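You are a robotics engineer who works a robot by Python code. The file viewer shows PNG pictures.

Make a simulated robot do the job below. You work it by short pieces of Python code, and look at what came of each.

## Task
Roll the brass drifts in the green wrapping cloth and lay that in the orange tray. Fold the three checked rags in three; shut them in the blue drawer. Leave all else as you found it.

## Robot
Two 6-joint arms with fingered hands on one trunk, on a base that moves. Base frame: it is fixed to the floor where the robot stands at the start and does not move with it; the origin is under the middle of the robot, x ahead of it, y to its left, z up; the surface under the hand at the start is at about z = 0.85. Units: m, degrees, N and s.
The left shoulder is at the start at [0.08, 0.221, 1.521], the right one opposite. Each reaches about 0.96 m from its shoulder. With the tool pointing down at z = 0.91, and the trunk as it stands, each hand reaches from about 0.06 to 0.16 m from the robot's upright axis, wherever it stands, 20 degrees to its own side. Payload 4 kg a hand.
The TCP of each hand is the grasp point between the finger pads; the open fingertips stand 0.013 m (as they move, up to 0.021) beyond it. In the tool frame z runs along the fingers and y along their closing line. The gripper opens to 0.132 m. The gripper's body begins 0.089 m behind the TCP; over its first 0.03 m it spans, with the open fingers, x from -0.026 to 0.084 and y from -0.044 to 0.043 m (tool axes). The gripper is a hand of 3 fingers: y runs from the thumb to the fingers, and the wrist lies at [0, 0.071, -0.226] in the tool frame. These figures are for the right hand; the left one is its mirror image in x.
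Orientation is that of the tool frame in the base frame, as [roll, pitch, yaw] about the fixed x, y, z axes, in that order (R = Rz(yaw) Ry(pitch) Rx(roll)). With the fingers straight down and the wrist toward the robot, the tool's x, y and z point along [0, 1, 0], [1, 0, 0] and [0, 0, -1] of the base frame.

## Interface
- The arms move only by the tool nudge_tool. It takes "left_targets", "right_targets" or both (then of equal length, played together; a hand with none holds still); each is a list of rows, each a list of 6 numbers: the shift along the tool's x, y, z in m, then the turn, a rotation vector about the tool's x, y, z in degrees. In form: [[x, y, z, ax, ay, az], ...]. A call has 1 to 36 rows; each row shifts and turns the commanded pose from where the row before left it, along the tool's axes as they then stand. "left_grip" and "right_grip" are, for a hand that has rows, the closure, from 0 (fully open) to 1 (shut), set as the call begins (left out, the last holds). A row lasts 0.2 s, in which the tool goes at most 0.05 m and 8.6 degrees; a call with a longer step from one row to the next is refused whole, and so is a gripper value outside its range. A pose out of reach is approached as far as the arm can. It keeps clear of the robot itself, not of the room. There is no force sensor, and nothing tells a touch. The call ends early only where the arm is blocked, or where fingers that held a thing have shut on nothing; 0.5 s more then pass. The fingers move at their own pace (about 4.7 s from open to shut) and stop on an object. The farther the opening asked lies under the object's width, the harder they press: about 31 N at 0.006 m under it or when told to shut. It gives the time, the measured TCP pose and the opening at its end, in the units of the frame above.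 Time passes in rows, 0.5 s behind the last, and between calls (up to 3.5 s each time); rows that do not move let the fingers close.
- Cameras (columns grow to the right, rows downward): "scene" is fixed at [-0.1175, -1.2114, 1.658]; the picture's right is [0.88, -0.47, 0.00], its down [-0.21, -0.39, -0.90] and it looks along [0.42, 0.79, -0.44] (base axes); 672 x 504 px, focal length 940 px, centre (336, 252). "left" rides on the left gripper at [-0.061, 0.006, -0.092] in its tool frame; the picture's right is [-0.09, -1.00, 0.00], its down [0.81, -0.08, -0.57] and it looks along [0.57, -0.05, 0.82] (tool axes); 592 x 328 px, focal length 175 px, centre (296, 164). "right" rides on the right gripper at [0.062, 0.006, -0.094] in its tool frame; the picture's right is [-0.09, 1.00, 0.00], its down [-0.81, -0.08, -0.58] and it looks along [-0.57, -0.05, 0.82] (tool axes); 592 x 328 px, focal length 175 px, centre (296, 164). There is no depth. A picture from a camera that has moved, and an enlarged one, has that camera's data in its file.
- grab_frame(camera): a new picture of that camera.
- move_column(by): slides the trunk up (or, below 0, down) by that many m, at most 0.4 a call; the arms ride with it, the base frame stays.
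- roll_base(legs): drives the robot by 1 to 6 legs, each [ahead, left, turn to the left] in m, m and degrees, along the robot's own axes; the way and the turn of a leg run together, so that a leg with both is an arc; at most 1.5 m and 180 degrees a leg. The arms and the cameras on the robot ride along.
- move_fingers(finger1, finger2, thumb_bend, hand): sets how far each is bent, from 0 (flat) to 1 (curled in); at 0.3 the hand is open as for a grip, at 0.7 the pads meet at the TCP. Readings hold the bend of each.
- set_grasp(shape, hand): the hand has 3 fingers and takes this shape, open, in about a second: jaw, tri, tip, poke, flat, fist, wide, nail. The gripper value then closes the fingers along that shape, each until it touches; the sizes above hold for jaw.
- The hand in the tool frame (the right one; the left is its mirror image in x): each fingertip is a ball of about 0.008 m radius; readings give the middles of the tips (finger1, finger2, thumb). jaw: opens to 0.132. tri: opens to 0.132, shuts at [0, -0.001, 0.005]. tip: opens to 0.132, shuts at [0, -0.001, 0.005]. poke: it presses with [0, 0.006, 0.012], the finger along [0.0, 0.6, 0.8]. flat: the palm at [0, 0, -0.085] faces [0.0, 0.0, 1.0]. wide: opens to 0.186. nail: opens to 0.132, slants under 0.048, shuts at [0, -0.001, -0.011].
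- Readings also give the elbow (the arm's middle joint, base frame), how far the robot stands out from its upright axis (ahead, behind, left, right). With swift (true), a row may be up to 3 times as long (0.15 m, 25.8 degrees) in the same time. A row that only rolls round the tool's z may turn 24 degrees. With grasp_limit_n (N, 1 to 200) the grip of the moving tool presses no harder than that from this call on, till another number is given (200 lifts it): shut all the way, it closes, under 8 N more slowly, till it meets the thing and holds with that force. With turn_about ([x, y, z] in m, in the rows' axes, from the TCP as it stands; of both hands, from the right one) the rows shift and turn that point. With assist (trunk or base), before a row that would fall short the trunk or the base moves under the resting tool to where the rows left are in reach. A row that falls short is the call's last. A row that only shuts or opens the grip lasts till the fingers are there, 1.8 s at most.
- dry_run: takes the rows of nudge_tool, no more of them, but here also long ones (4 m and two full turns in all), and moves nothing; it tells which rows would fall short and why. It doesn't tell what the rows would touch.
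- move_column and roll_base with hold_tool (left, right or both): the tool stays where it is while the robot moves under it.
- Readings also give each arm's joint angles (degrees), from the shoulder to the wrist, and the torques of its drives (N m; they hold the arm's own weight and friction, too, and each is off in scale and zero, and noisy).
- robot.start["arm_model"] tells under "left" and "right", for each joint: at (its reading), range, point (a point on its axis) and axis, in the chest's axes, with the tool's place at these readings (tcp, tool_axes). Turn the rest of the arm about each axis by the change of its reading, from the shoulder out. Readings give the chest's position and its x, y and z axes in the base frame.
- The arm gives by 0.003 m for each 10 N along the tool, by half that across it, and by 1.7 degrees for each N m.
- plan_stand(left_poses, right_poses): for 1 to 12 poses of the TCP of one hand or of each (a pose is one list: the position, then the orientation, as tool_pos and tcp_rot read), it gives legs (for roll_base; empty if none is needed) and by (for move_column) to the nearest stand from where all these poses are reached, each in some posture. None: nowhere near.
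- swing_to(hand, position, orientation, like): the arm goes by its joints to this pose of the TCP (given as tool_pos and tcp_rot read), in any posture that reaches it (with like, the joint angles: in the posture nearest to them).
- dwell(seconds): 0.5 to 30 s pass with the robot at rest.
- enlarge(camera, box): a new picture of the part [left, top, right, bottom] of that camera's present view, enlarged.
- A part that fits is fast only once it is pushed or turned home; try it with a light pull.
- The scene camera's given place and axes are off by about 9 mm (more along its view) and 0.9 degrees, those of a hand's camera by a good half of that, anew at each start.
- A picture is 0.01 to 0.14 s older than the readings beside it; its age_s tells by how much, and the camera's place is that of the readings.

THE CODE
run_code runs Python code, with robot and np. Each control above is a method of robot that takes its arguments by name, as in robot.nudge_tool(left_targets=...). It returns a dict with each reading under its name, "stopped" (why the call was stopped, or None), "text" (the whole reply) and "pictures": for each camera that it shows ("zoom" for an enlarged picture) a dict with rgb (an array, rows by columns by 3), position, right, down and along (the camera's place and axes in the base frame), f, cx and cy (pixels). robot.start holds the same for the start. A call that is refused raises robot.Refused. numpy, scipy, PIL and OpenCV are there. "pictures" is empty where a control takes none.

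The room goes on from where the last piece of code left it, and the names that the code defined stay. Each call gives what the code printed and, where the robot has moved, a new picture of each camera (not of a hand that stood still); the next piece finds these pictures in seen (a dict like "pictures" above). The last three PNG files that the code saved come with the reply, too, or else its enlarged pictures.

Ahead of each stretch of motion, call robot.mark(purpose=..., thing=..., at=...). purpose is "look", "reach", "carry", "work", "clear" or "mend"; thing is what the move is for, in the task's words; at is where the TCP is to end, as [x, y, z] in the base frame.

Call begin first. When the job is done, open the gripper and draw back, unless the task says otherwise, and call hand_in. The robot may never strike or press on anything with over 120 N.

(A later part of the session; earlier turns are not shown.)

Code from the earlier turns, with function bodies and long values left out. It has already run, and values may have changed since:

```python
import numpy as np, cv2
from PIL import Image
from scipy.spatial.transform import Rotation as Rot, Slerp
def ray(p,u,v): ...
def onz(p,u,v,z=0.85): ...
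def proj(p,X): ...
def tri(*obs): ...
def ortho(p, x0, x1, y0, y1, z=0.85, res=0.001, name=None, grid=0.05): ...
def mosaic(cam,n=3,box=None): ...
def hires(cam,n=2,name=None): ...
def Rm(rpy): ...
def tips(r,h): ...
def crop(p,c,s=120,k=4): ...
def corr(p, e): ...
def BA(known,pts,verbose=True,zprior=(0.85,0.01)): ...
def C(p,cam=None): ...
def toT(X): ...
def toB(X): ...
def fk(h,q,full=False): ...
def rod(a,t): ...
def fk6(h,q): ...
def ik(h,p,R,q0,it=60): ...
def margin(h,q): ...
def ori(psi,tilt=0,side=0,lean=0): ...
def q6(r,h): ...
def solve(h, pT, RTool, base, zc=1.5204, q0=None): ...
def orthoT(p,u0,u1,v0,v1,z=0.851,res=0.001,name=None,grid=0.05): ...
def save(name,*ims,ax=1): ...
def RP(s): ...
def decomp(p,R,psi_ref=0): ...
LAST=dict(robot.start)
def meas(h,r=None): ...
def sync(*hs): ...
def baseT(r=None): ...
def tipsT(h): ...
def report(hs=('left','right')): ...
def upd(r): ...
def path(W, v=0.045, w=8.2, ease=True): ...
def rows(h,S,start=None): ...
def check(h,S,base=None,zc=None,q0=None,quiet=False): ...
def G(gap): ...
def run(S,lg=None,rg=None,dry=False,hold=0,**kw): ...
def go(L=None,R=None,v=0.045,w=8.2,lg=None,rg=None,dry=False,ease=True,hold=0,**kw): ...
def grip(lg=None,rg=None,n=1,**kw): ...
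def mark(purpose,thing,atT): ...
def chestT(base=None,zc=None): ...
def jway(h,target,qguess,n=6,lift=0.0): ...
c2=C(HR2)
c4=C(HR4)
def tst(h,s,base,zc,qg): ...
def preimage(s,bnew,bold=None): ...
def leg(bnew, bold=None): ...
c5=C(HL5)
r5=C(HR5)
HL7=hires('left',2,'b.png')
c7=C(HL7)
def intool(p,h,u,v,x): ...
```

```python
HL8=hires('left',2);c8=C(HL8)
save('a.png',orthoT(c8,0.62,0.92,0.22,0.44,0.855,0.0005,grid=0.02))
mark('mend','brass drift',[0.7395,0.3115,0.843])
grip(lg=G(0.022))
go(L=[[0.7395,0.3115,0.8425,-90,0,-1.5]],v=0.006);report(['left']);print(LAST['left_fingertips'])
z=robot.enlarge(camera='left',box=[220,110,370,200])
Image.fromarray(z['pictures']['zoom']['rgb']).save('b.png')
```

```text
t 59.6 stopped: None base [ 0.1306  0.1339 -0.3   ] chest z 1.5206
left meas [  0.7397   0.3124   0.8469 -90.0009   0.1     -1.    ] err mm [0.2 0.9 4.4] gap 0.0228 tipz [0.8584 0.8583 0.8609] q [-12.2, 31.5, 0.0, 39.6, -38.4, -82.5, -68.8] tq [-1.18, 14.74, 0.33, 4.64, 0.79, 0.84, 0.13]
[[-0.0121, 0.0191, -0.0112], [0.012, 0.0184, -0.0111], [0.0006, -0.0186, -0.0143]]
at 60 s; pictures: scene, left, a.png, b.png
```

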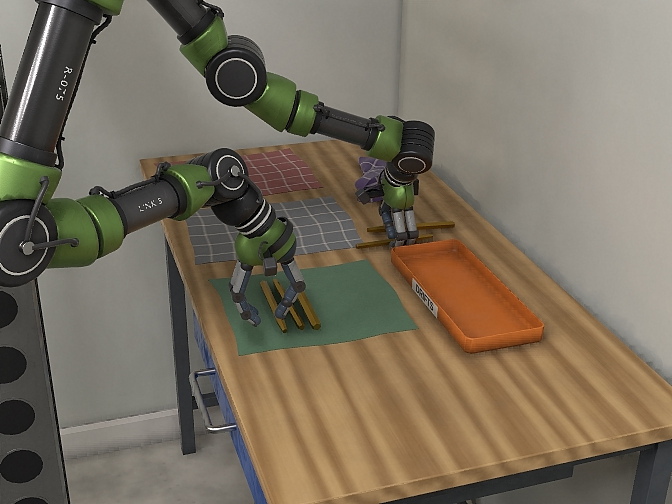

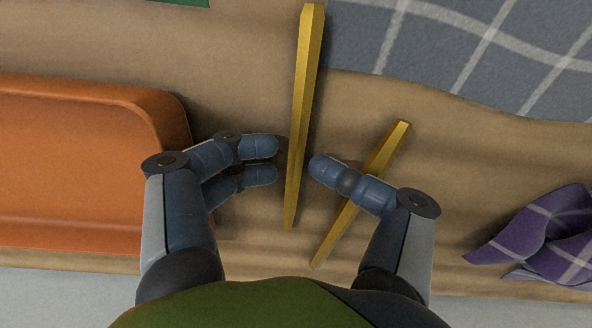

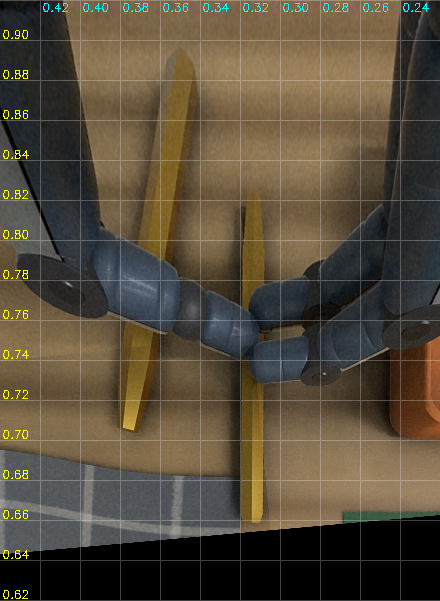

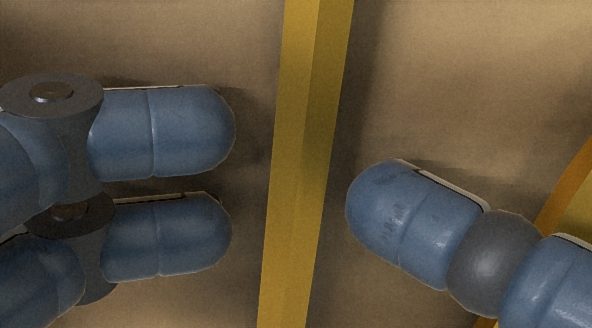

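```python
grip(lg=1.0,grasp_limit_n=5,n=2);report(['left']);print(LAST['left_fingertips'])
z=robot.enlarge(camera='left',box=[220,110,370,200])
Image.fromarray(z['pictures']['zoom']['rgb']).save('b.png')
```

```text
t 61.0 stopped: None base [ 0.1306  0.1338 -0.4   ] chest z 1.5204
left meas [  0.7407   0.312    0.8461 -90.0011   0.1     -1.3   ] err mm [1.2 0.5 3.6] gap 0.0116 tipz [0.8575 0.8576 0.8602] q [-12.1, 31.6, 0.0, 39.5, -38.2, -82.3, -68.9] tq [-0.21, 14.74, 0.18, 3.58, 0.72, 0.46, -0.01]
[[-0.0124, 0.0112, -0.0112], [0.0117, 0.0112, -0.0112], [0.0004, -0.0146, -0.0144]]
at 61 s; pictures: scene, left, b.png
```

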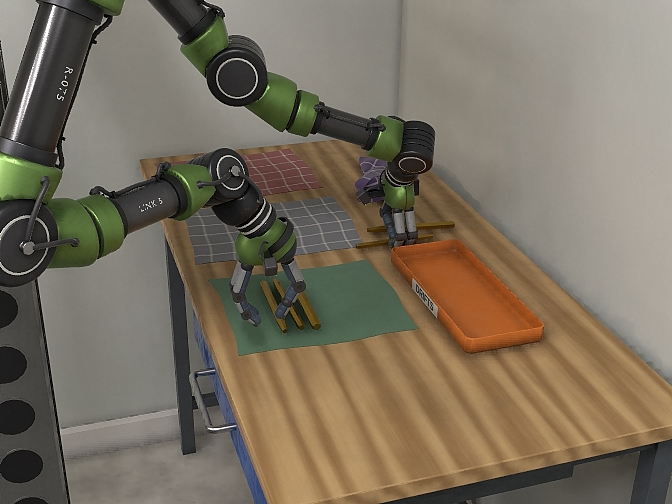

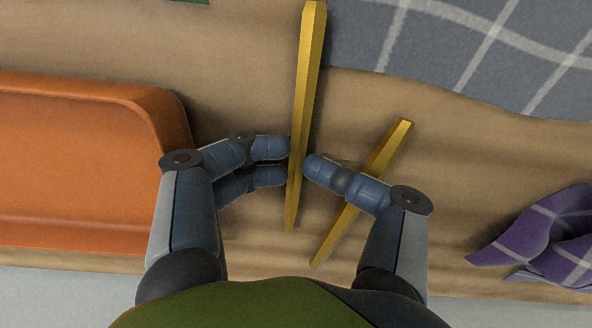

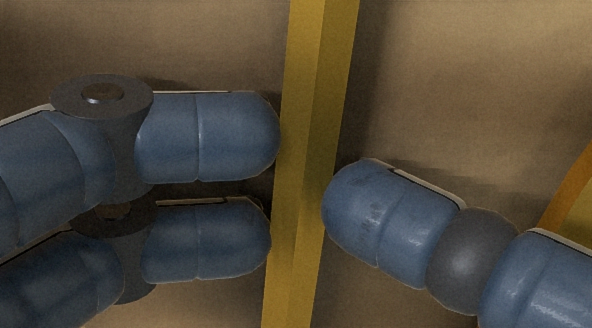

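```python
mark('carry','brass drift',[0.4595,0.142,0.861])
go(L=[[0.7395,0.3115,0.865,-90,0,-1.5]],v=0.007);report(['left']);print(LAST['left_fingertips'])
z=robot.enlarge(camera='scene',box=[345,190,457,274])
```

```text
STOPPED stopped in row 5 (left hand): the held thing left the tool; the commanded pose is now the measured one time: 62.6
left_tool_pos: [0.7836, 0.1715, 0.8654]
left_tcp_rot: [178.6, 0.1, -10.5]
left_finger_gap: 0.0
left_shape: nail
left_bend: [0.76, 0.76, 0.59]
left_fingertips: [[-0.0127, 0.005, -0.0105], [0.0124, 0.0046, -0.0105], [0.0005, -0.008, -0.0121]]
left_joint angles: [-12.1, 28.8, 0.0, 47.7, -37.6, -86.7, -72.4]
left_joint torques: [0.59, 18.33, 0.06, 6.94, -0.4, -0.02, 0.0]
left_elbow: [0.471,
t 62.6 stopped: stopped in row 5 (left hand): the held thing left the tool; the commanded pose is now the measured one base [ 0.1306  0.1338 -0.4   ] chest z 1.5204
left meas [  0.7392   0.3114   0.8654 -89.9988  -0.1     -1.4   ] err mm [0. 0. 0.] gap 0.0 tipz [0.876  0.876  0.8773] q [-12.1, 28.8, 0.0, 47.7, -37.6, -86.7, -72.4] tq [0.59, 18.33, 0.06, 6.94, -0.4, -0.02, 0.0]
[[-0.0127, 0.005, -0.0105], [0.0124, 0.0046, -0.0105], [0.0005, -0.008, -0.0121]]
at 63 s; pictures: scene, left, 161_zoom.png
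```

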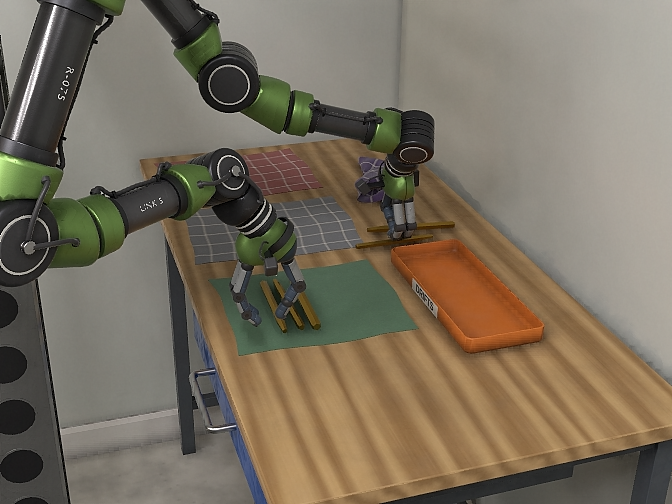

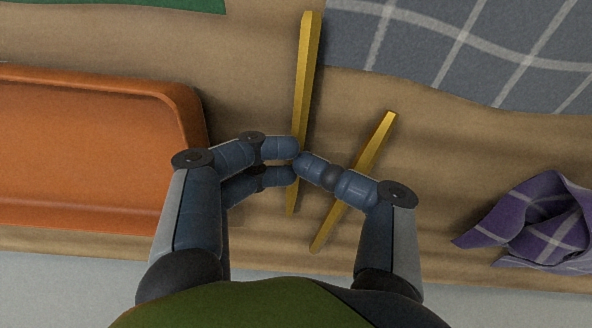

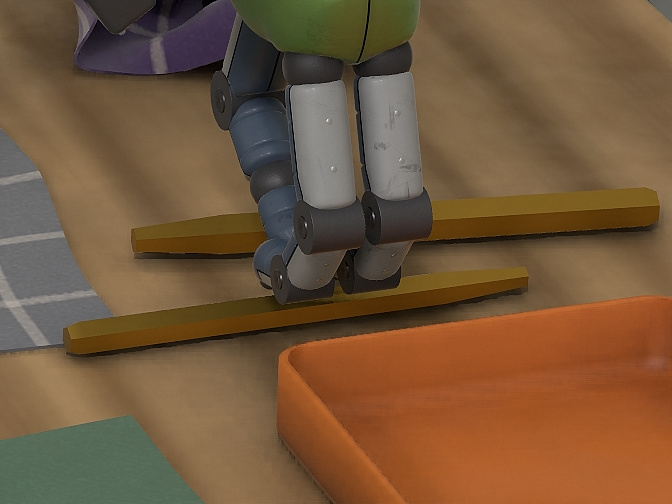

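```python
mark('mend','brass drift',[0.7395,0.3135,0.859])
go(L=[[0.7395,0.3125,0.908,-90,0,-3]],v=0.025)
upd(robot.set_grasp(shape='jaw',hand='left'))
grip(lg=G(0.018),grasp_limit_n=20);report(['left'])
HL9=hires('left',2);c9=C(HL9)
save('a.png',orthoT(c9,0.62,0.92,0.22,0.44,0.855,0.0005,grid=0.02))
```

```text
t 67.5 stopped: None base [ 0.1306  0.1338 -0.4   ] chest z 1.5204
left meas [  0.7395   0.3128   0.9085 -90.      -0.      -3.2   ] err mm [-0.   0.3  0.5] gap 0.0185 tipz [0.9043 0.9043 0.9031] q [-11.2, 25.8, 0.0, 60.4, -36.1, -93.4, -78.8] tq [0.94, 18.05, 0.02, 7.37, -0.34, 0.03, -0.04]
at 68 s; pictures: scene, left, a.png
```

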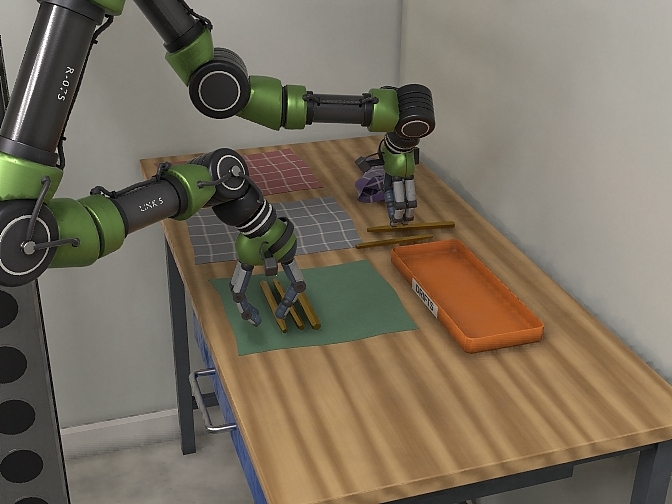

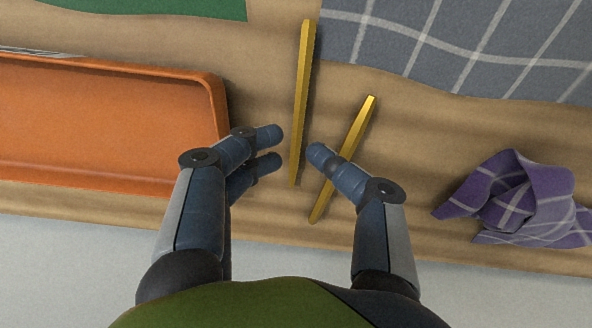

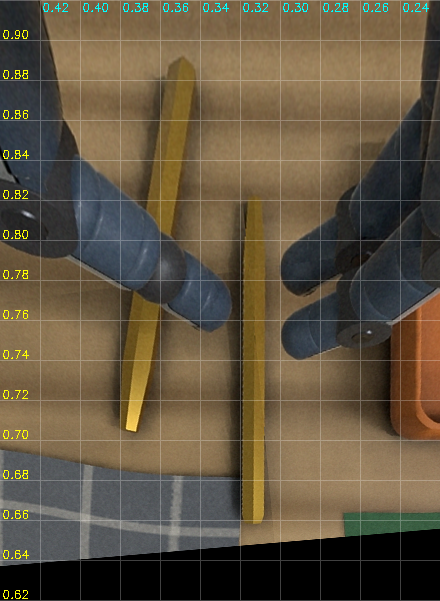

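```python
go(L=[[0.737,0.313,0.872,-90,0,-3],[0.737,0.313,0.8545,-90,0,-3]],v=[0.018,0.007]);report(['left']);print(LAST['left_fingertips'])
grip(lg=1.0,grasp_limit_n=20);report(['left']);print(LAST['left_fingertips'])
```

```text
t 69.3 stopped: None base [ 0.1306  0.1339 -0.3   ] chest z 1.5207
left meas [  0.737    0.3147   0.864  -89.9044   0.2042  -2.4997] err mm [-0.   1.7  9.5] gap 0.019 tipz [0.859  0.8601 0.8593] q [-11.3, 28.6, 0.0, 47.7, -36.7, -85.8, -72.7] tq [-1.99, 10.02, 0.14, 2.24, 1.83, 1.74, 0.42]
[[-0.0117, 0.0171, 0.0057], [0.0122, 0.0166, 0.0047], [0.0002, -0.0167, 0.004]]
t 70.7 stopped: None base [ 0.1307  0.1339 -0.4   ] chest z 1.5205
left meas [  0.738    0.315    0.8629 -89.9073   0.3046  -2.7995] err mm [1.  2.  8.4] gap 0.0113 tipz [0.8589 0.8595 0.8609] q [-11.2, 28.6, 0.0, 47.7, -36.6, -85.5, -72.8] tq [-2.15, 10.56, 0.14, 2.27, 2.09, 1.31, 0.17]
[[-0.0115, 0.0085, 0.0044], [0.0116, 0.0087, 0.0039], [0.0, -0.0127, 0.0014]]
at 71 s; pictures: scene, left
```

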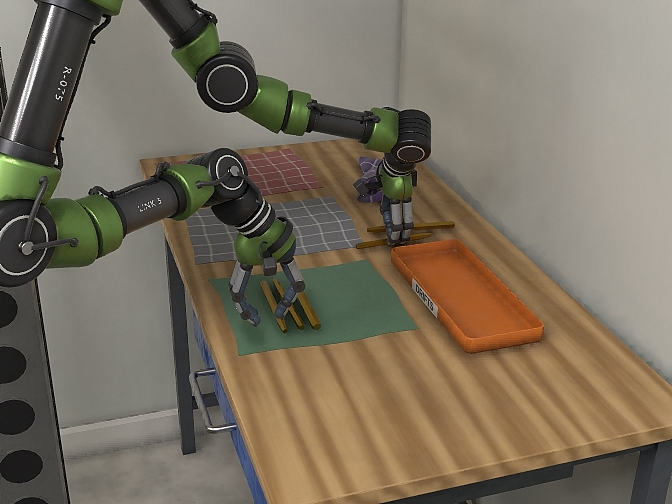

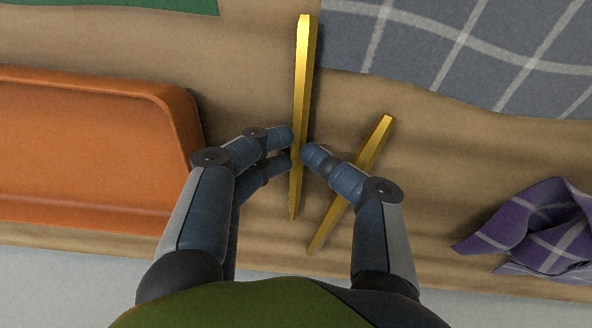

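```python
z=robot.enlarge(camera='left',box=[248,122,347,177])
z=robot.enlarge(camera='scene',box=[345,190,457,274])
z=robot.enlarge(camera='left',box=[260,0,359,55])
```

```text
at 71 s; pictures: 174_zoom.png, 175_zoom.png, 176_zoom.png
```

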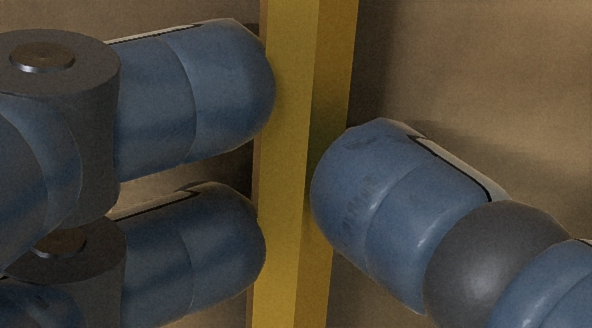

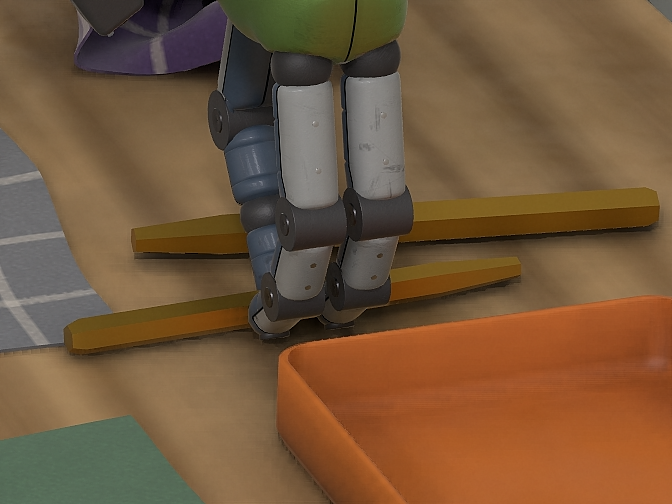

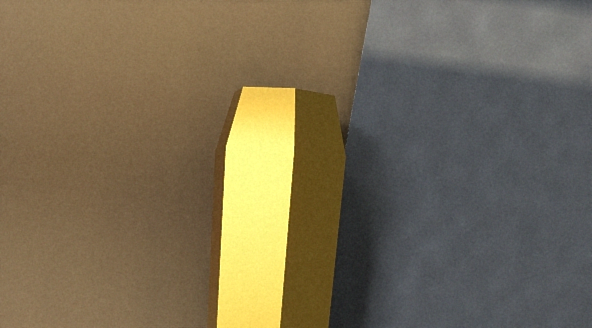

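```python
mark('carry','brass drift',[0.4595,0.142,0.877])
go(L=[[0.737,0.3135,0.882,-90,0,-3]],v=0.008);report(['left']);print(LAST['left_fingertips'])
z=robot.enlarge(camera='scene',box=[345,190,457,274])
```

```text
STOPPED stopped in row 5 (left hand): the held thing left the tool; the commanded pose is now the measured one time: 72.1
left_tool_pos: [0.7812, 0.1741, 0.8821]
left_tcp_rot: [176.8, 0.0, -10.5]
left_finger_gap: 0.0
left_shape: jaw
left_bend: [0.71, 0.71, 0.69]
left_fingertips: [[-0.0124, 0.0042, 0.0047], [0.0124, 0.0045, 0.0051], [-0.0005, -0.0092, 0.0036]]
left_joint angles: [-11.2, 26.3, 0.0, 55.0, -36.0, -89.5, -76.0]
left_joint torques: [0.66, 16.93, 0.29, 7.45, -0.34, -0.11, -0.05]
left_elbow: [0.46
t 72.1 stopped: stopped in row 5 (left hand): the held thing left the tool; the commanded pose is now the measured one base [ 0.1306  0.1338 -0.4   ] chest z 1.5204
left meas [  0.7364   0.3135   0.8821 -90.      -0.      -3.2   ] err mm [0. 0. 0.] gap 0.0 tipz [0.8776 0.8773 0.878 ] q [-11.2, 26.3, 0.0, 55.0, -36.0, -89.5, -76.0] tq [0.66, 16.93, 0.29, 7.45, -0.34, -0.11, -0.05]
[[-0.0124, 0.0042, 0.0047], [0.0124, 0.0045, 0.0051], [-0.0005, -0.0092, 0.0036]]
at 72 s; pictures: scene, left, 178_zoom.png
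```

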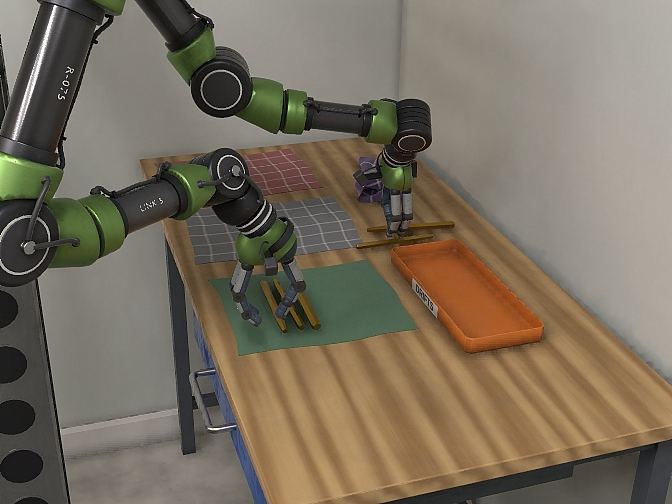

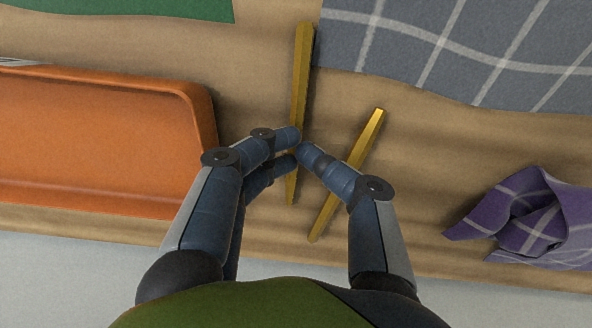

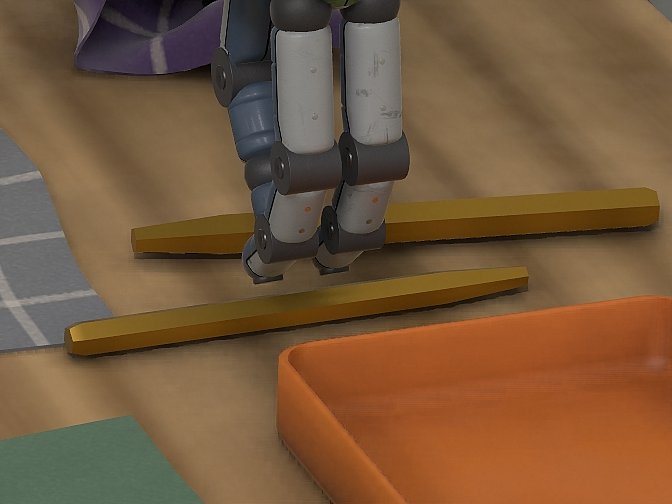

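```python
z=robot.enlarge(camera='left',box=[255,10,354,65])
z=robot.enlarge(camera='scene',box=[340,200,452,284])
z=robot.enlarge(camera='scene',box=[215,265,327,349])
```

```text
at 72 s; pictures: 180_zoom.png, 181_zoom.png, 182_zoom.png
```

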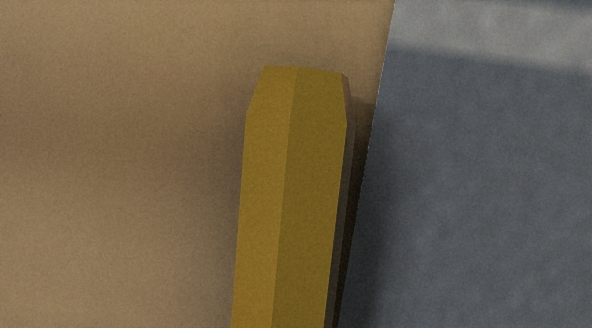

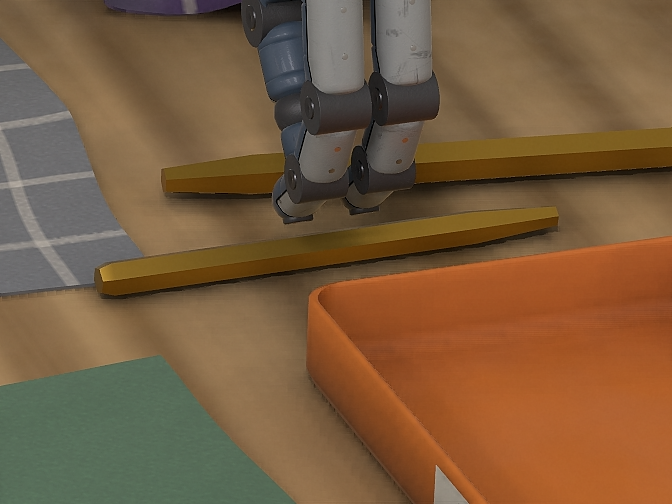

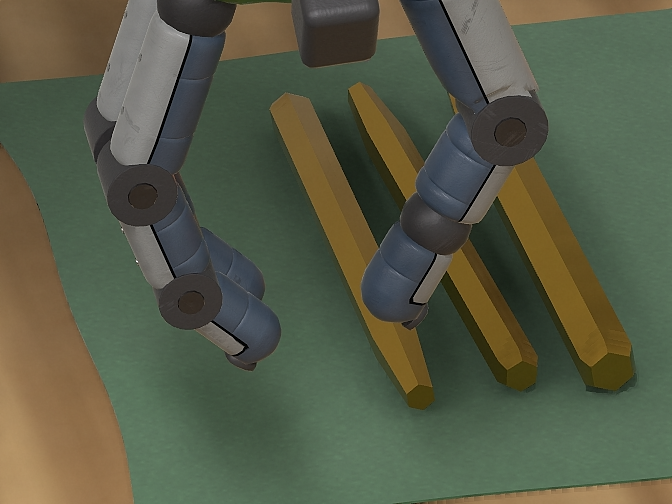

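```python
HL10=hires('left',4);c10=C(HL10)
a=np.rot90(orthoT(c4,0.396,0.420,-0.25,-0.19,0.855,0.0001,grid=0.005))
b=orthoT(c9,0.655,0.715,0.301,0.325,0.855,0.0001,grid=0.005)
c=orthoT(c10,0.655,0.715,0.301,0.325,0.855,0.0001,grid=0.005)
d=orthoT(c2,0.37,0.43,-0.315,-0.291,0.856,0.0001,grid=0.005)
e=orthoT(c10,0.70,0.76,0.360,0.384,0.856,0.0001,grid=0.005)
save('a.png',*[x[:598,:238] for x in (a,b,c,d,e)])
```

```text
at 72 s; pictures: a.png
```

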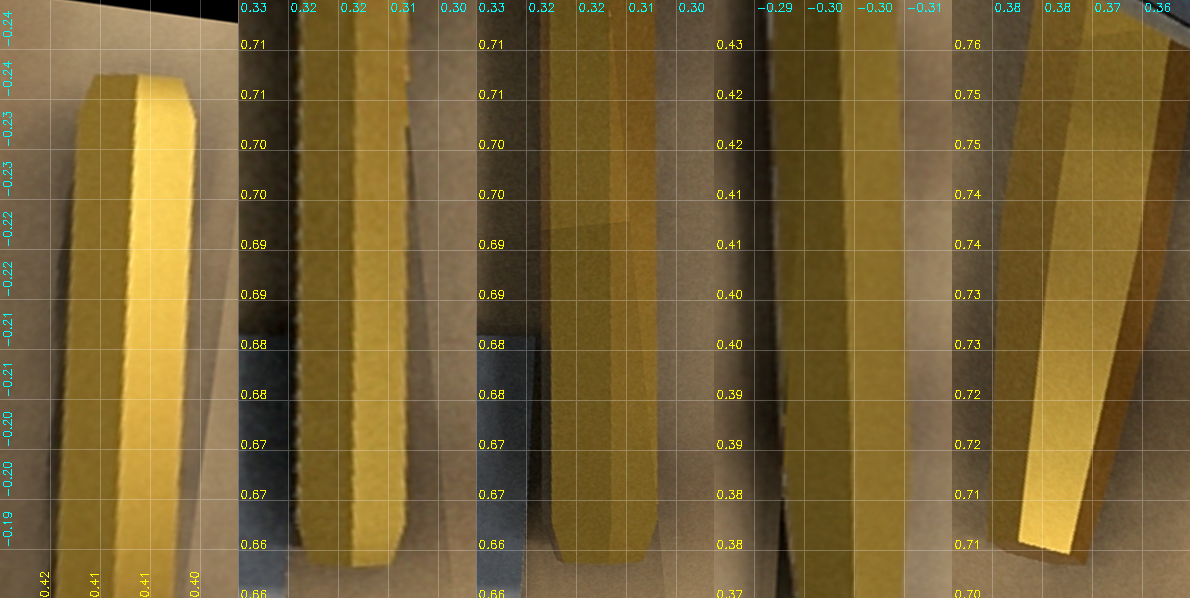

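```python
save('a.png',orthoT(c10,0.68,0.92,0.28,0.42,0.857,0.0004,grid=0.02),orthoT(c5,0.68,0.92,0.28,0.42,0.857,0.0004,grid=0.02))
mark('reach','brass drift',[0.799,0.3605,0.863])
go(L=[[0.765,0.335,0.897,-93,0,-1.5],[0.798,0.360,0.885,-98,0,0],[0.799,0.3605,0.8625,-98,0,0]],v=[0.02,0.02,0.01],lg=G(0.028));report(['left'])
```

```text
t 74.2 stopped: None base [ 0.1306  0.1338 -0.3   ] chest z 1.5195
left meas [  0.7986   0.3606   0.8643 -97.9     -0.0137  -0.0991] err mm [-0.4  0.1  1.8] gap 0.0284 tipz [0.8592 0.859  0.8608] q [-6.8, 48.2, 0.0, 11.2, -44.5, -66.2, -70.1] tq [0.15, 20.62, 0.01, 4.59, -0.01, -0.05, -0.07]
at 74 s; pictures: scene, left, a.png
```

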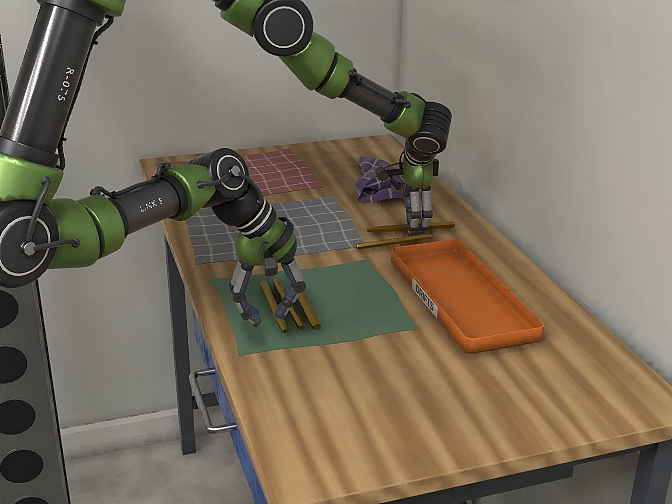

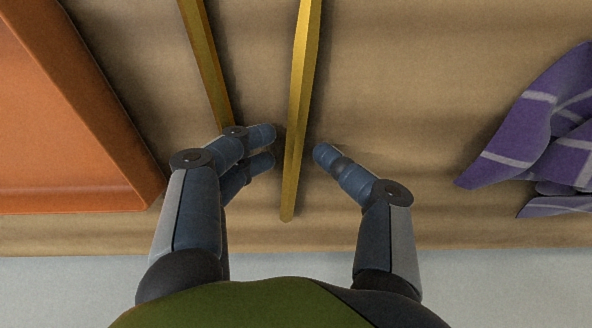

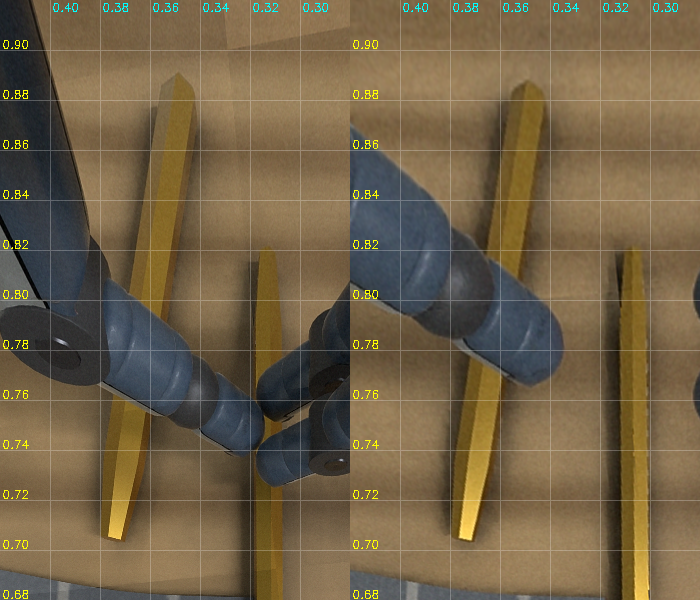

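```python
grip(lg=1.0,grasp_limit_n=15);report(['left']);print(LAST['left_fingertips'])
mark('carry','brass drift',[0.485,0.137,0.879])
WP=[[0.797,0.360,0.888,-98,0,0],[0.745,0.33,0.925,-108,0,0],[0.58,0.21,0.93,-152,0,0],[0.487,0.139,0.90,-181,0,0],[0.4855,0.137,0.886,-181.3,0,0]]
go(L=WP,v=[0.008,0.03,0.04,0.04,0.012]);report(['left']);print(LAST['left_fingertips'])
HL11=hires('left',2);c11=C(HL11)
save('a.png',orthoT(c11,0.40,0.56,-0.02,0.30,0.857,0.0005,grid=0.02),orthoT(c11,0.40,0.56,-0.02,0.30,0.879,0.0005,grid=0.02))
```

```text
t 75.8 stopped: None base [ 0.1306  0.1338 -0.4   ] chest z 1.5194
left meas [  0.7983   0.3602   0.8636 -97.9998  -0.1269  -0.1841] err mm [-0.7 -0.3  1.1] gap 0.0131 tipz [0.8605 0.859  0.8605] q [-6.8, 48.1, 0.0, 11.3, -44.4, -66.2, -70.1] tq [0.68, 20.26, 0.37, 5.55, -0.02, -0.17, -0.14]
[[-0.0124, 0.0124, 0.0032], [0.012, 0.0117, 0.0046], [-0.0008, -0.0147, 0.0031]]
left n 17 margins [-2, -8, -13, -21, -35, -46, -55, -63, -69, -75, -79, -82, -85, -86, -85, -83, -82] qend [ -47.   74.  -80. -139.  -44.    6.] max dq [ 5.  7. 14. 11.  6.  9.] elbow/wrist max u,v [0.58 0.32 0.79 0.29]
Traceback (most recent call last):
  File "code43", line 5, in <module>
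    go(L=WP,v=[0.008,0.03,0.04,0.04,0.012]);report(['left']);print(LAST['left_fingertips'])
    ~~^^^^^^^^^^^^^^^^^^^^^^^^^^^^^^^^^^^^^
  File "code12", line 90, in go
    raise RuntimeError('path out of reach by my model')
RuntimeError: path out of reach by my model
at 76 s; pictures: scene, left
```

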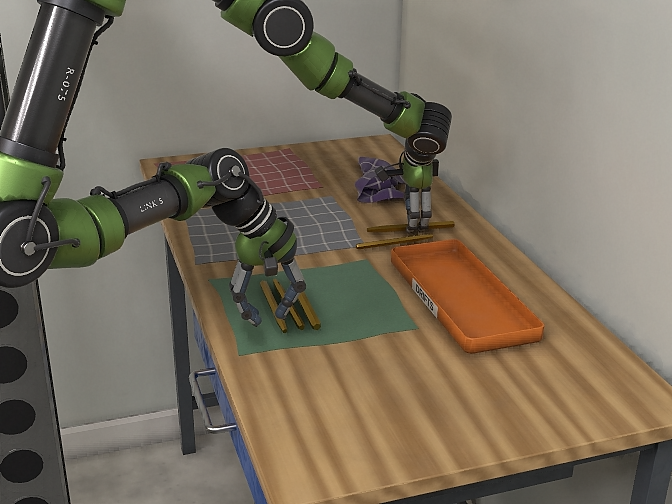

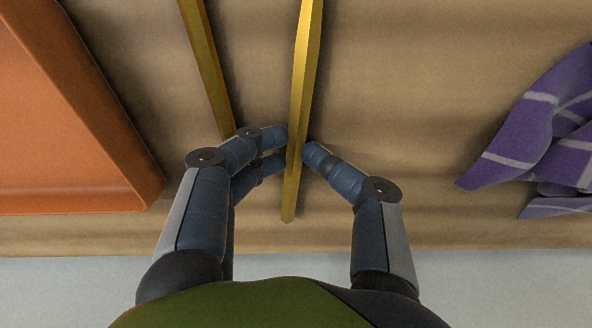

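```python
def ik(h,p,R,q0,it=60):
    q=np.array(q0,float);q[2]=max(q[2],0.25)
    for k in range(it):
        pp,RR,P,Ax=fk6(h,q)
        e=np.r_[p-pp,0.3*Rot.from_matrix(R@RR.T).as_rotvec()]
        if np.linalg.norm(e)<1e-4: return q,True
        Jm=np.vstack([np.cross(Ax,pp-P).T,0.3*Ax.T])
        dq=Jm.T@np.linalg.solve(Jm@Jm.T+1e-4*np.eye(6),e)
        q+=dq*min(1,0.4/np.abs(dq).max());q[2]=max(q[2],0.02)
    return q,np.linalg.norm(e)<3e-3
go(L=WP,v=[0.008,0.03,0.04,0.04,0.012]);report(['left']);print(LAST['left_fingertips'])
HL11=hires('left',2);c11=C(HL11)
save('a.png',orthoT(c11,0.40,0.56,-0.02,0.30,0.857,0.0005,grid=0.02),orthoT(c11,0.40,0.56,-0.02,0.30,0.879,0.0005,grid=0.02))
```

```text
t 79.7 stopped: None base [ 0.1306  0.1338 -0.4   ] chest z 1.5204
left meas [   0.485     0.1377    0.8863 -181.4      -0.1999    0.0049] err mm [-0.5  0.7  0.3] gap 0.013 tipz [0.8808 0.8813 0.8831] q [-47.3, -12.5, 0.0, 103.3, -30.7, -64.0, -127.3] tq [1.09, 5.62, 0.28, 9.13, -0.33, 0.51, -0.05]
[[-0.0123, 0.0118, 0.0055], [0.0117, 0.0126, 0.005], [-0.0008, -0.0147, 0.0031]]
at 80 s; pictures: scene, left, a.png
```

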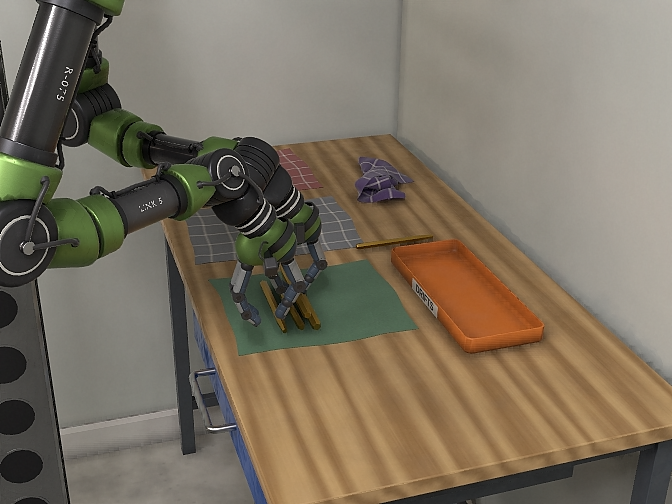

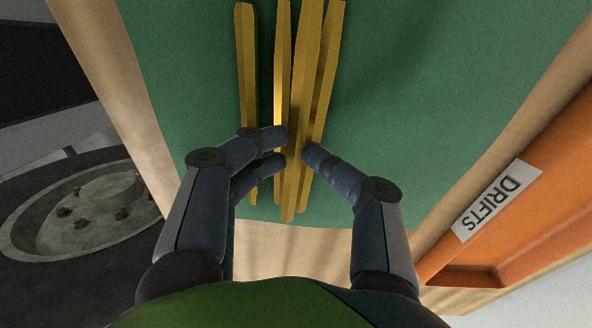

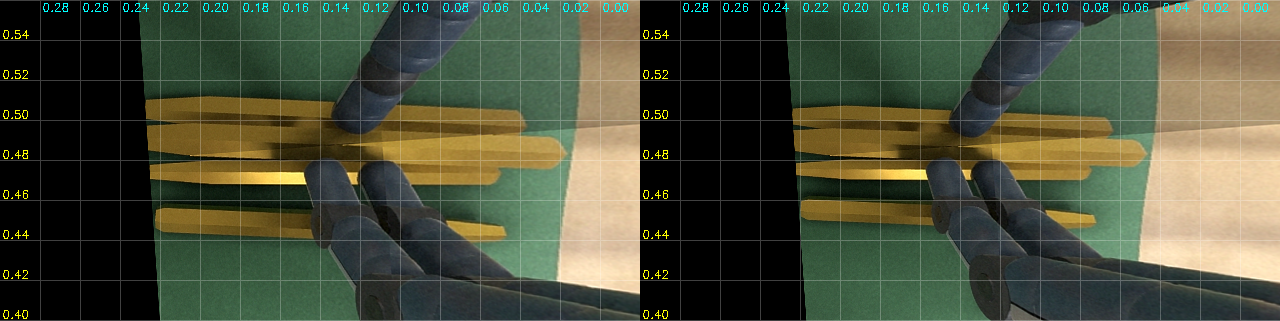

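```python
go(L=[[0.486,0.139,0.880,-181.3,0,0]],v=0.006)
mark('clear','brass drift',[0.50,0.15,0.92])
grip(lg=G(0.022));report(['left'])
go(L=[[0.487,0.14,0.90,-181,0,0],[0.51,0.165,0.925,-172,0,0]],v=[0.015,0.04])
upd(robot.set_grasp(shape='nail',hand='left'))
mark('reach','brass drift',[0.737,0.313,0.87])
go(L=[[0.64,0.25,0.935,-130,0,0],[0.735,0.312,0.905,-91,0,-1.5],[0.737,0.313,0.875,-90,0,-1.5]],v=[0.035,0.035,0.012],w=7,lg=G(0.021));report(['left'])
HL12=hires('left',2);c12=C(HL12);HS12=hires('scene',3);s12=C(HS12)
save('a.png',orthoT(c12,0.62,0.86,0.24,0.38,0.8555,0.0005,grid=0.02),orthoT(s12,0.36,0.60,-0.02,0.30,0.858,0.0005,grid=0.02))
```

```text
t 81.9 stopped: None base [ 0.1306  0.1338 -0.4   ] chest z 1.5204
left meas [   0.4848    0.1393    0.8815 -181.4      -0.1       0.0024] err mm [-1.2  0.3  1.5] gap 0.0215 tipz [0.8757 0.8765 0.8774] q [-47.1, -12.7, 0.0, 102.5, -30.9, -63.1, -126.9] tq [0.42, 3.62, 0.12, 6.87, -0.18, 0.32, 0.02]
t 88.5 stopped: None base [ 0.1306  0.1338 -0.4   ] chest z 1.5204
left meas [  0.7377   0.3132   0.8747 -90.1976  -0.2048  -1.3993] err mm [ 0.7  0.2 -0.3] gap 0.0205 tipz [0.8863 0.8857 0.8862] q [-12.0, 27.7, 0.0, 51.2, -37.7, -88.5, -74.1] tq [0.56, 17.43, 0.2, 7.37, -0.39, -0.08, -0.06]
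at 88 s; pictures: scene, left, a.png
```

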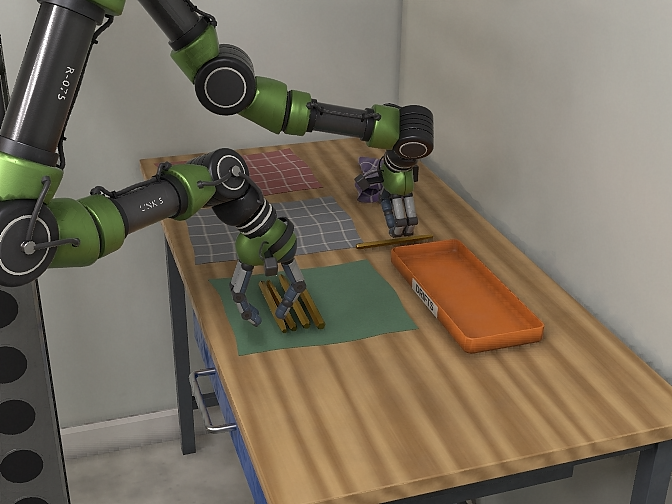

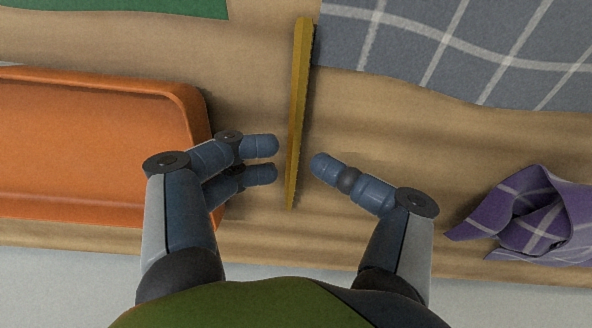

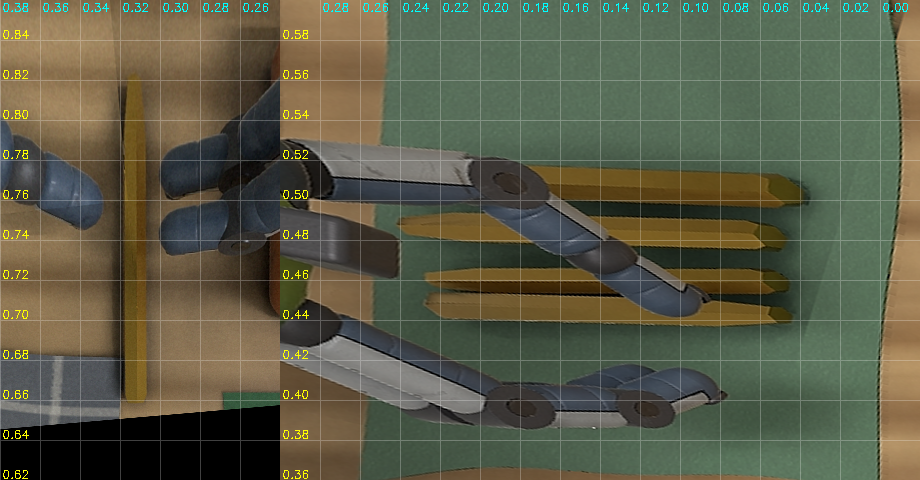

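```python
go(L=[[0.737,0.3115,0.856,-90,0,-1.0],[0.737,0.3115,0.8428,-90,0,-1.0]],v=[0.012,0.006]);report(['left']);print(LAST['left_fingertips'])
grip(lg=1.0,grasp_limit_n=13);report(['left']);print(LAST['left_fingertips'])
```

```text
t 89.7 stopped: None base [ 0.1306  0.1338 -0.3   ] chest z 1.5206
left meas [  0.7385   0.3126   0.8475 -90.2006   0.0976  -0.7003] err mm [1.5 1.1 4.7] gap 0.0214 tipz [0.8588 0.8583 0.8605] q [-12.3, 31.1, 0.0, 40.4, -38.7, -82.9, -69.0] tq [-0.16, 14.18, 0.14, 3.62, 0.83, 0.43, 0.0]
[[-0.0119, 0.0181, -0.0111], [0.0131, 0.0174, -0.0106], [-0.0001, -0.0191, -0.0132]]
t 91.1 stopped: None base [ 0.1306  0.1338 -0.4   ] chest z 1.5204
left meas [  0.7396   0.3118   0.8456 -90.3007   0.0958  -0.8005] err mm [2.6 0.3 2.8] gap 0.0108 tipz [0.8579 0.8575 0.8601] q [-12.3, 31.4, 0.0, 39.6, -38.6, -82.4, -68.8] tq [0.29, 14.88, 0.4, 3.82, 0.56, 0.38, 0.02]
[[-0.0115, 0.0106, -0.0122], [0.0119, 0.0094, -0.0117], [-0.0001, -0.0128, -0.0147]]
at 91 s; pictures: scene, left
```

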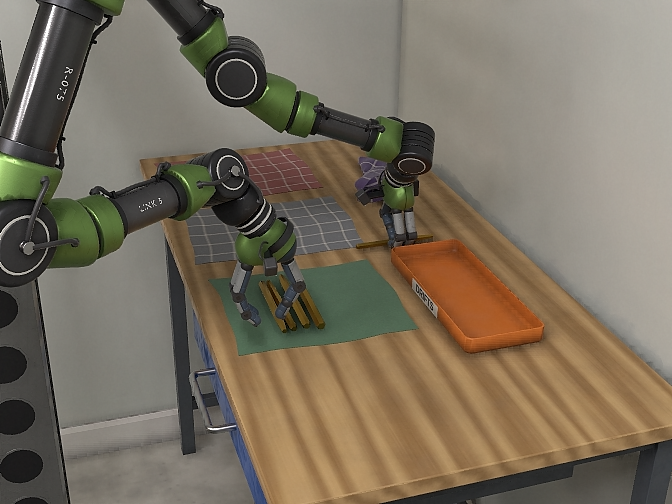

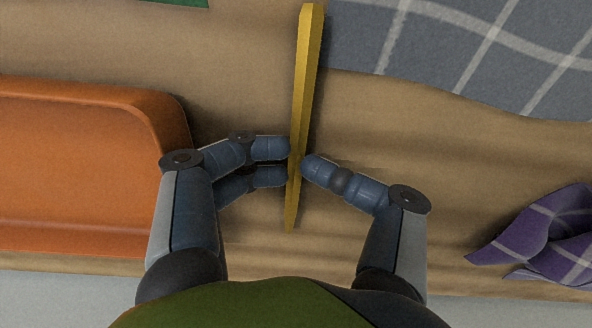

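```python
mark('carry','brass drift',[0.471,0.142,0.862])
go(L=[[0.7395,0.3115,0.847,-90,0,-1.0],[0.7395,0.3115,0.861,-90,0,-1.0]],v=[0.003,0.005]);report(['left']);print(LAST['left_fingertips'])
z=robot.enlarge(camera='scene',box=[345,190,457,274])
```

```text
STOPPED stopped in row 6 (left hand): the held thing left the tool; the commanded pose is now the measured one time: 92.9
left_tool_pos: [0.7844, 0.1714, 0.8603]
left_tcp_rot: [179.1, 0.0, -10.7]
left_finger_gap: 0.0
left_shape: nail
left_bend: [0.76, 0.76, 0.6]
left_fingertips: [[-0.0123, 0.0057, -0.0112], [0.0123, 0.0049, -0.0099], [-0.0006, -0.0057, -0.0124]]
left_joint angles: [-12.3, 29.6, 0.0, 45.4, -38.2, -85.7, -71.4]
left_joint torques: [0.71, 18.48, -0.05, 6.84, -0.41, -0.09, -0.03]
left_elbow: [
t 92.9 stopped: stopped in row 6 (left hand): the held thing left the tool; the commanded pose is now the measured one base [ 0.1306  0.1338 -0.4   ] chest z 1.5204
left meas [  0.74     0.3115   0.8603 -90.2     -0.0031  -0.9   ] err mm [0. 0. 0.] gap 0.0 tipz [0.8716 0.8703 0.8726] q [-12.3, 29.6, 0.0, 45.4, -38.2, -85.7, -71.4] tq [0.71, 18.48, -0.05, 6.84, -0.41, -0.09, -0.03]
[[-0.0123, 0.0057, -0.0112], [0.0123, 0.0049, -0.0099], [-0.0006, -0.0057, -0.0124]]
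at 93 s; pictures: scene, left, 232_zoom.png
```

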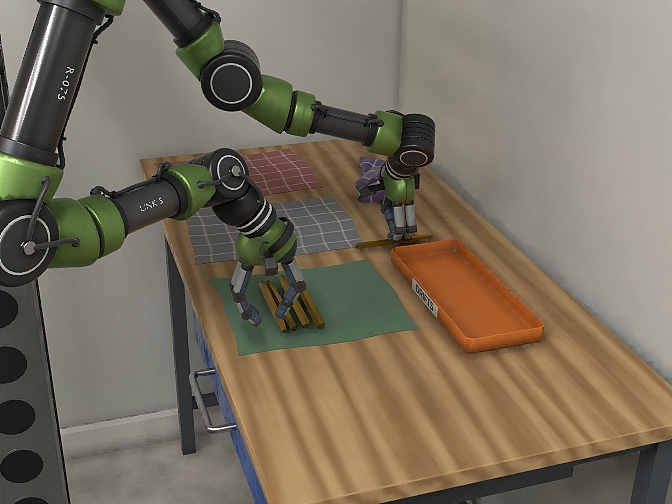

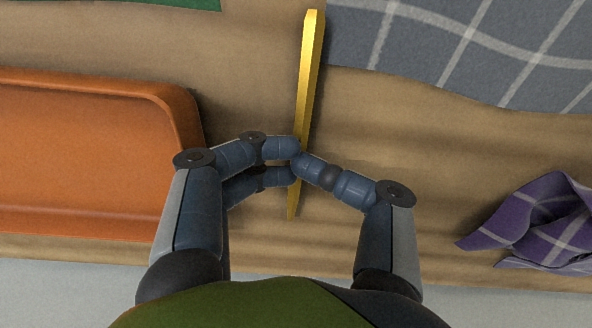

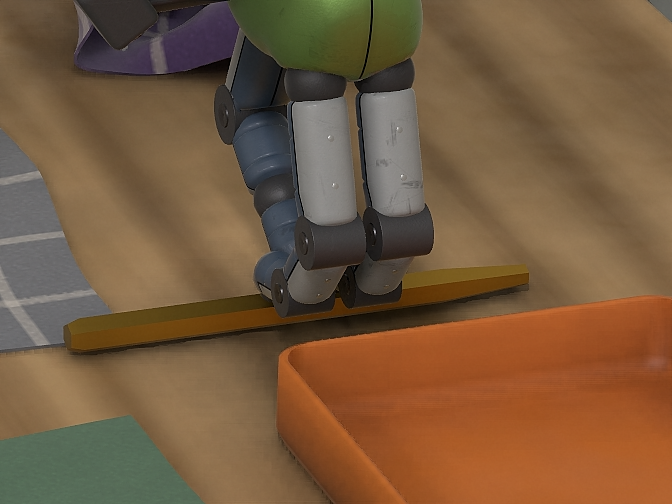

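```python
HL13=hires('left',2);c13=C(HL13);HS13=hires('scene',3);s13=C(HS13)
save('a.png',orthoT(s13,0.30,0.86,0.20,0.40,0.851,0.0006,grid=0.02),orthoT(c13,0.30,0.86,0.20,0.40,0.8555,0.0006,grid=0.02),orthoT(r5,0.30,0.86,0.20,0.40,0.851,0.0006,grid=0.02))
WP=[[0.708,0.314,0.846,-90,0,-1],[0.69,0.298,0.846,-90,0,-1],[0.50,0.294,0.846,-90,0,-1],[0.305,0.302,0.846,-90,0,-1]]
S=path({'left':WP},v=0.03);check('left',S['left'])
print(robot.dry_run(left_targets=rows('left',S['left']).tolist())['text'])
```

```text
left n 16 margins [29, 27, 24, 21, 20, 18, 17, 15, 14, 13, 12, 11, 10, 9, 7, 6] qend [ -52.  -34.  111.  -24. -109.  -39.] max dq [7. 5. 7. 3. 3. 7.] elbow/wrist max u,v [0.41 0.5  0.73 0.25]
every row is in reach
left fingertips at the last pose, as now bent (base frame): [[0.342, 0.241, 0.857], [0.366, 0.236, 0.857], [0.356, 0.248, 0.858]]
at 96 s; pictures: scene, a.png
```

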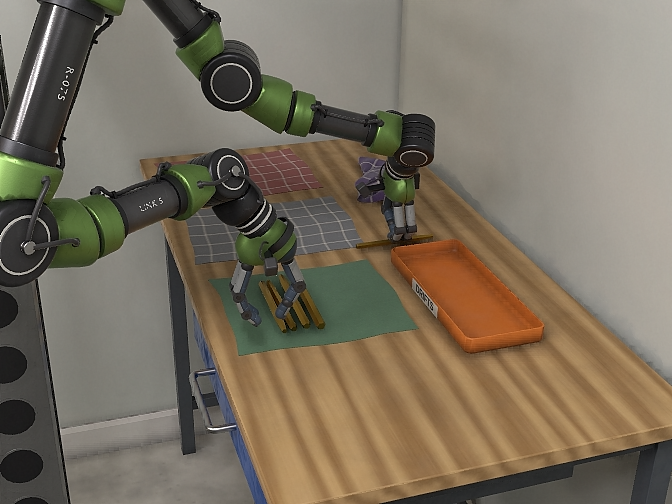

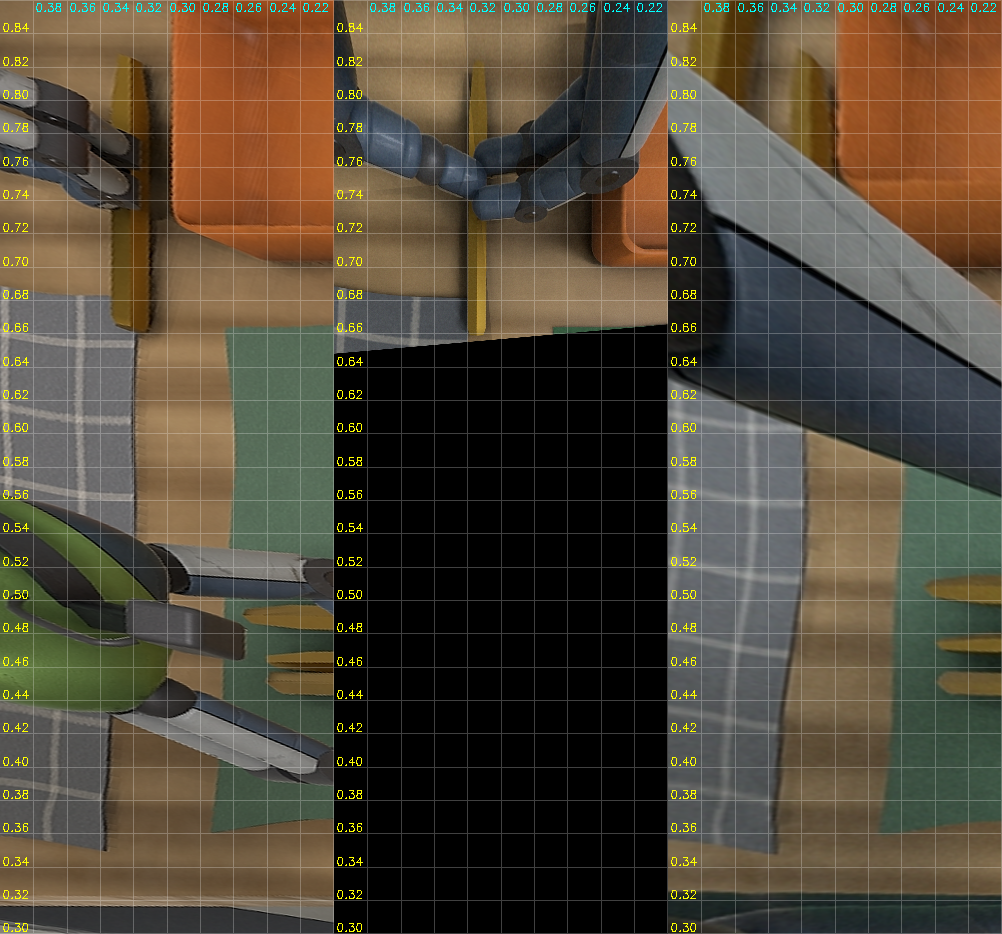

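```python
mark('mend','brass drift',[0.708,0.3135,0.8445])
go(L=[[0.715,0.3135,0.860,-90,0,-1],[0.708,0.3135,0.855,-90,0,-1],[0.708,0.3135,0.844,-90,0,-1]],v=[0.006,0.006,0.006],lg=G(0.020));report(['left'])
grip(lg=1.0,grasp_limit_n=8);report(['left']);print(LAST['left_fingertips'])
mark('mend','brass drift',[0.305,0.302,0.844])
go(L=[[0.690,0.299,0.844,-90,0,-1],[0.66,0.293,0.844,-90,0,-1],[0.57,0.291,0.844,-90,0,-1],[0.46,0.297,0.844,-91,0,-1],[0.40,0.300,0.844,-91,0,-1]],v=[0.008,0.015,0.022,0.022,0.02]);report(['left']);print(LAST['left_fingertips'])
HL14=hires('left',2);c14=C(HL14)
save('a.png',orthoT(c14,0.30,0.56,0.20,0.40,0.8555,0.0005,grid=0.02),orthoT(c14,0.30,0.56,0.20,0.40,0.85,0.0005,grid=0.02))
```

```text
t 98.0 stopped: None base [ 0.1306  0.1338 -0.3   ] chest z 1.5205
left meas [  0.7089   0.3141   0.8472 -90.2006   0.0976  -0.7003] err mm [0.9 0.6 3.2] gap 0.0209 tipz [0.8588 0.8571 0.8597] q [-12.8, 23.7, 0.0, 52.6, -38.3, -87.0, -71.6] tq [-0.16, 13.34, 0.23, 5.46, 0.4, 0.33, 0.03]
t 99.4 stopped: None base [ 0.1306  0.1338 -0.4   ] chest z 1.5204
left meas [  0.709    0.3139   0.8464 -90.2007   0.0972  -0.8003] err mm [1.  0.4 2.4] gap 0.0101 tipz [0.8568 0.8574 0.8606] q [-12.8, 23.6, 0.0, 52.6, -38.2, -86.9, -71.6] tq [0.19, 14.08, 0.1, 5.2, 0.28, 0.05, -0.06]
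[[-0.0116, 0.0113, -0.0103], [0.0113, 0.0111, -0.0108], [0.0001, -0.0133, -0.0144]]
t 103.7 stopped: None base [ 0.1306  0.1338 -0.4   ] chest z 1.5204
left meas [  0.4019   0.3003   0.8464 -91.2008   0.0811  -0.9019] err mm [1.9 0.3 2.4] gap 0.0098 tipz [0.8569 0.8574 0.8606] q [-33.6, -22.3, 0.0, 104.2, -33.2, -102.9, -59.1] tq [0.18, -2.64, -0.07, 4.6, 0.56, -0.58, -0.26]
[[-0.0116, 0.0113, -0.0103], [0.0113, 0.0111, -0.0108], [0.0001, -0.0133, -0.0144]]
at 104 s; pictures: scene, left, a.png
```

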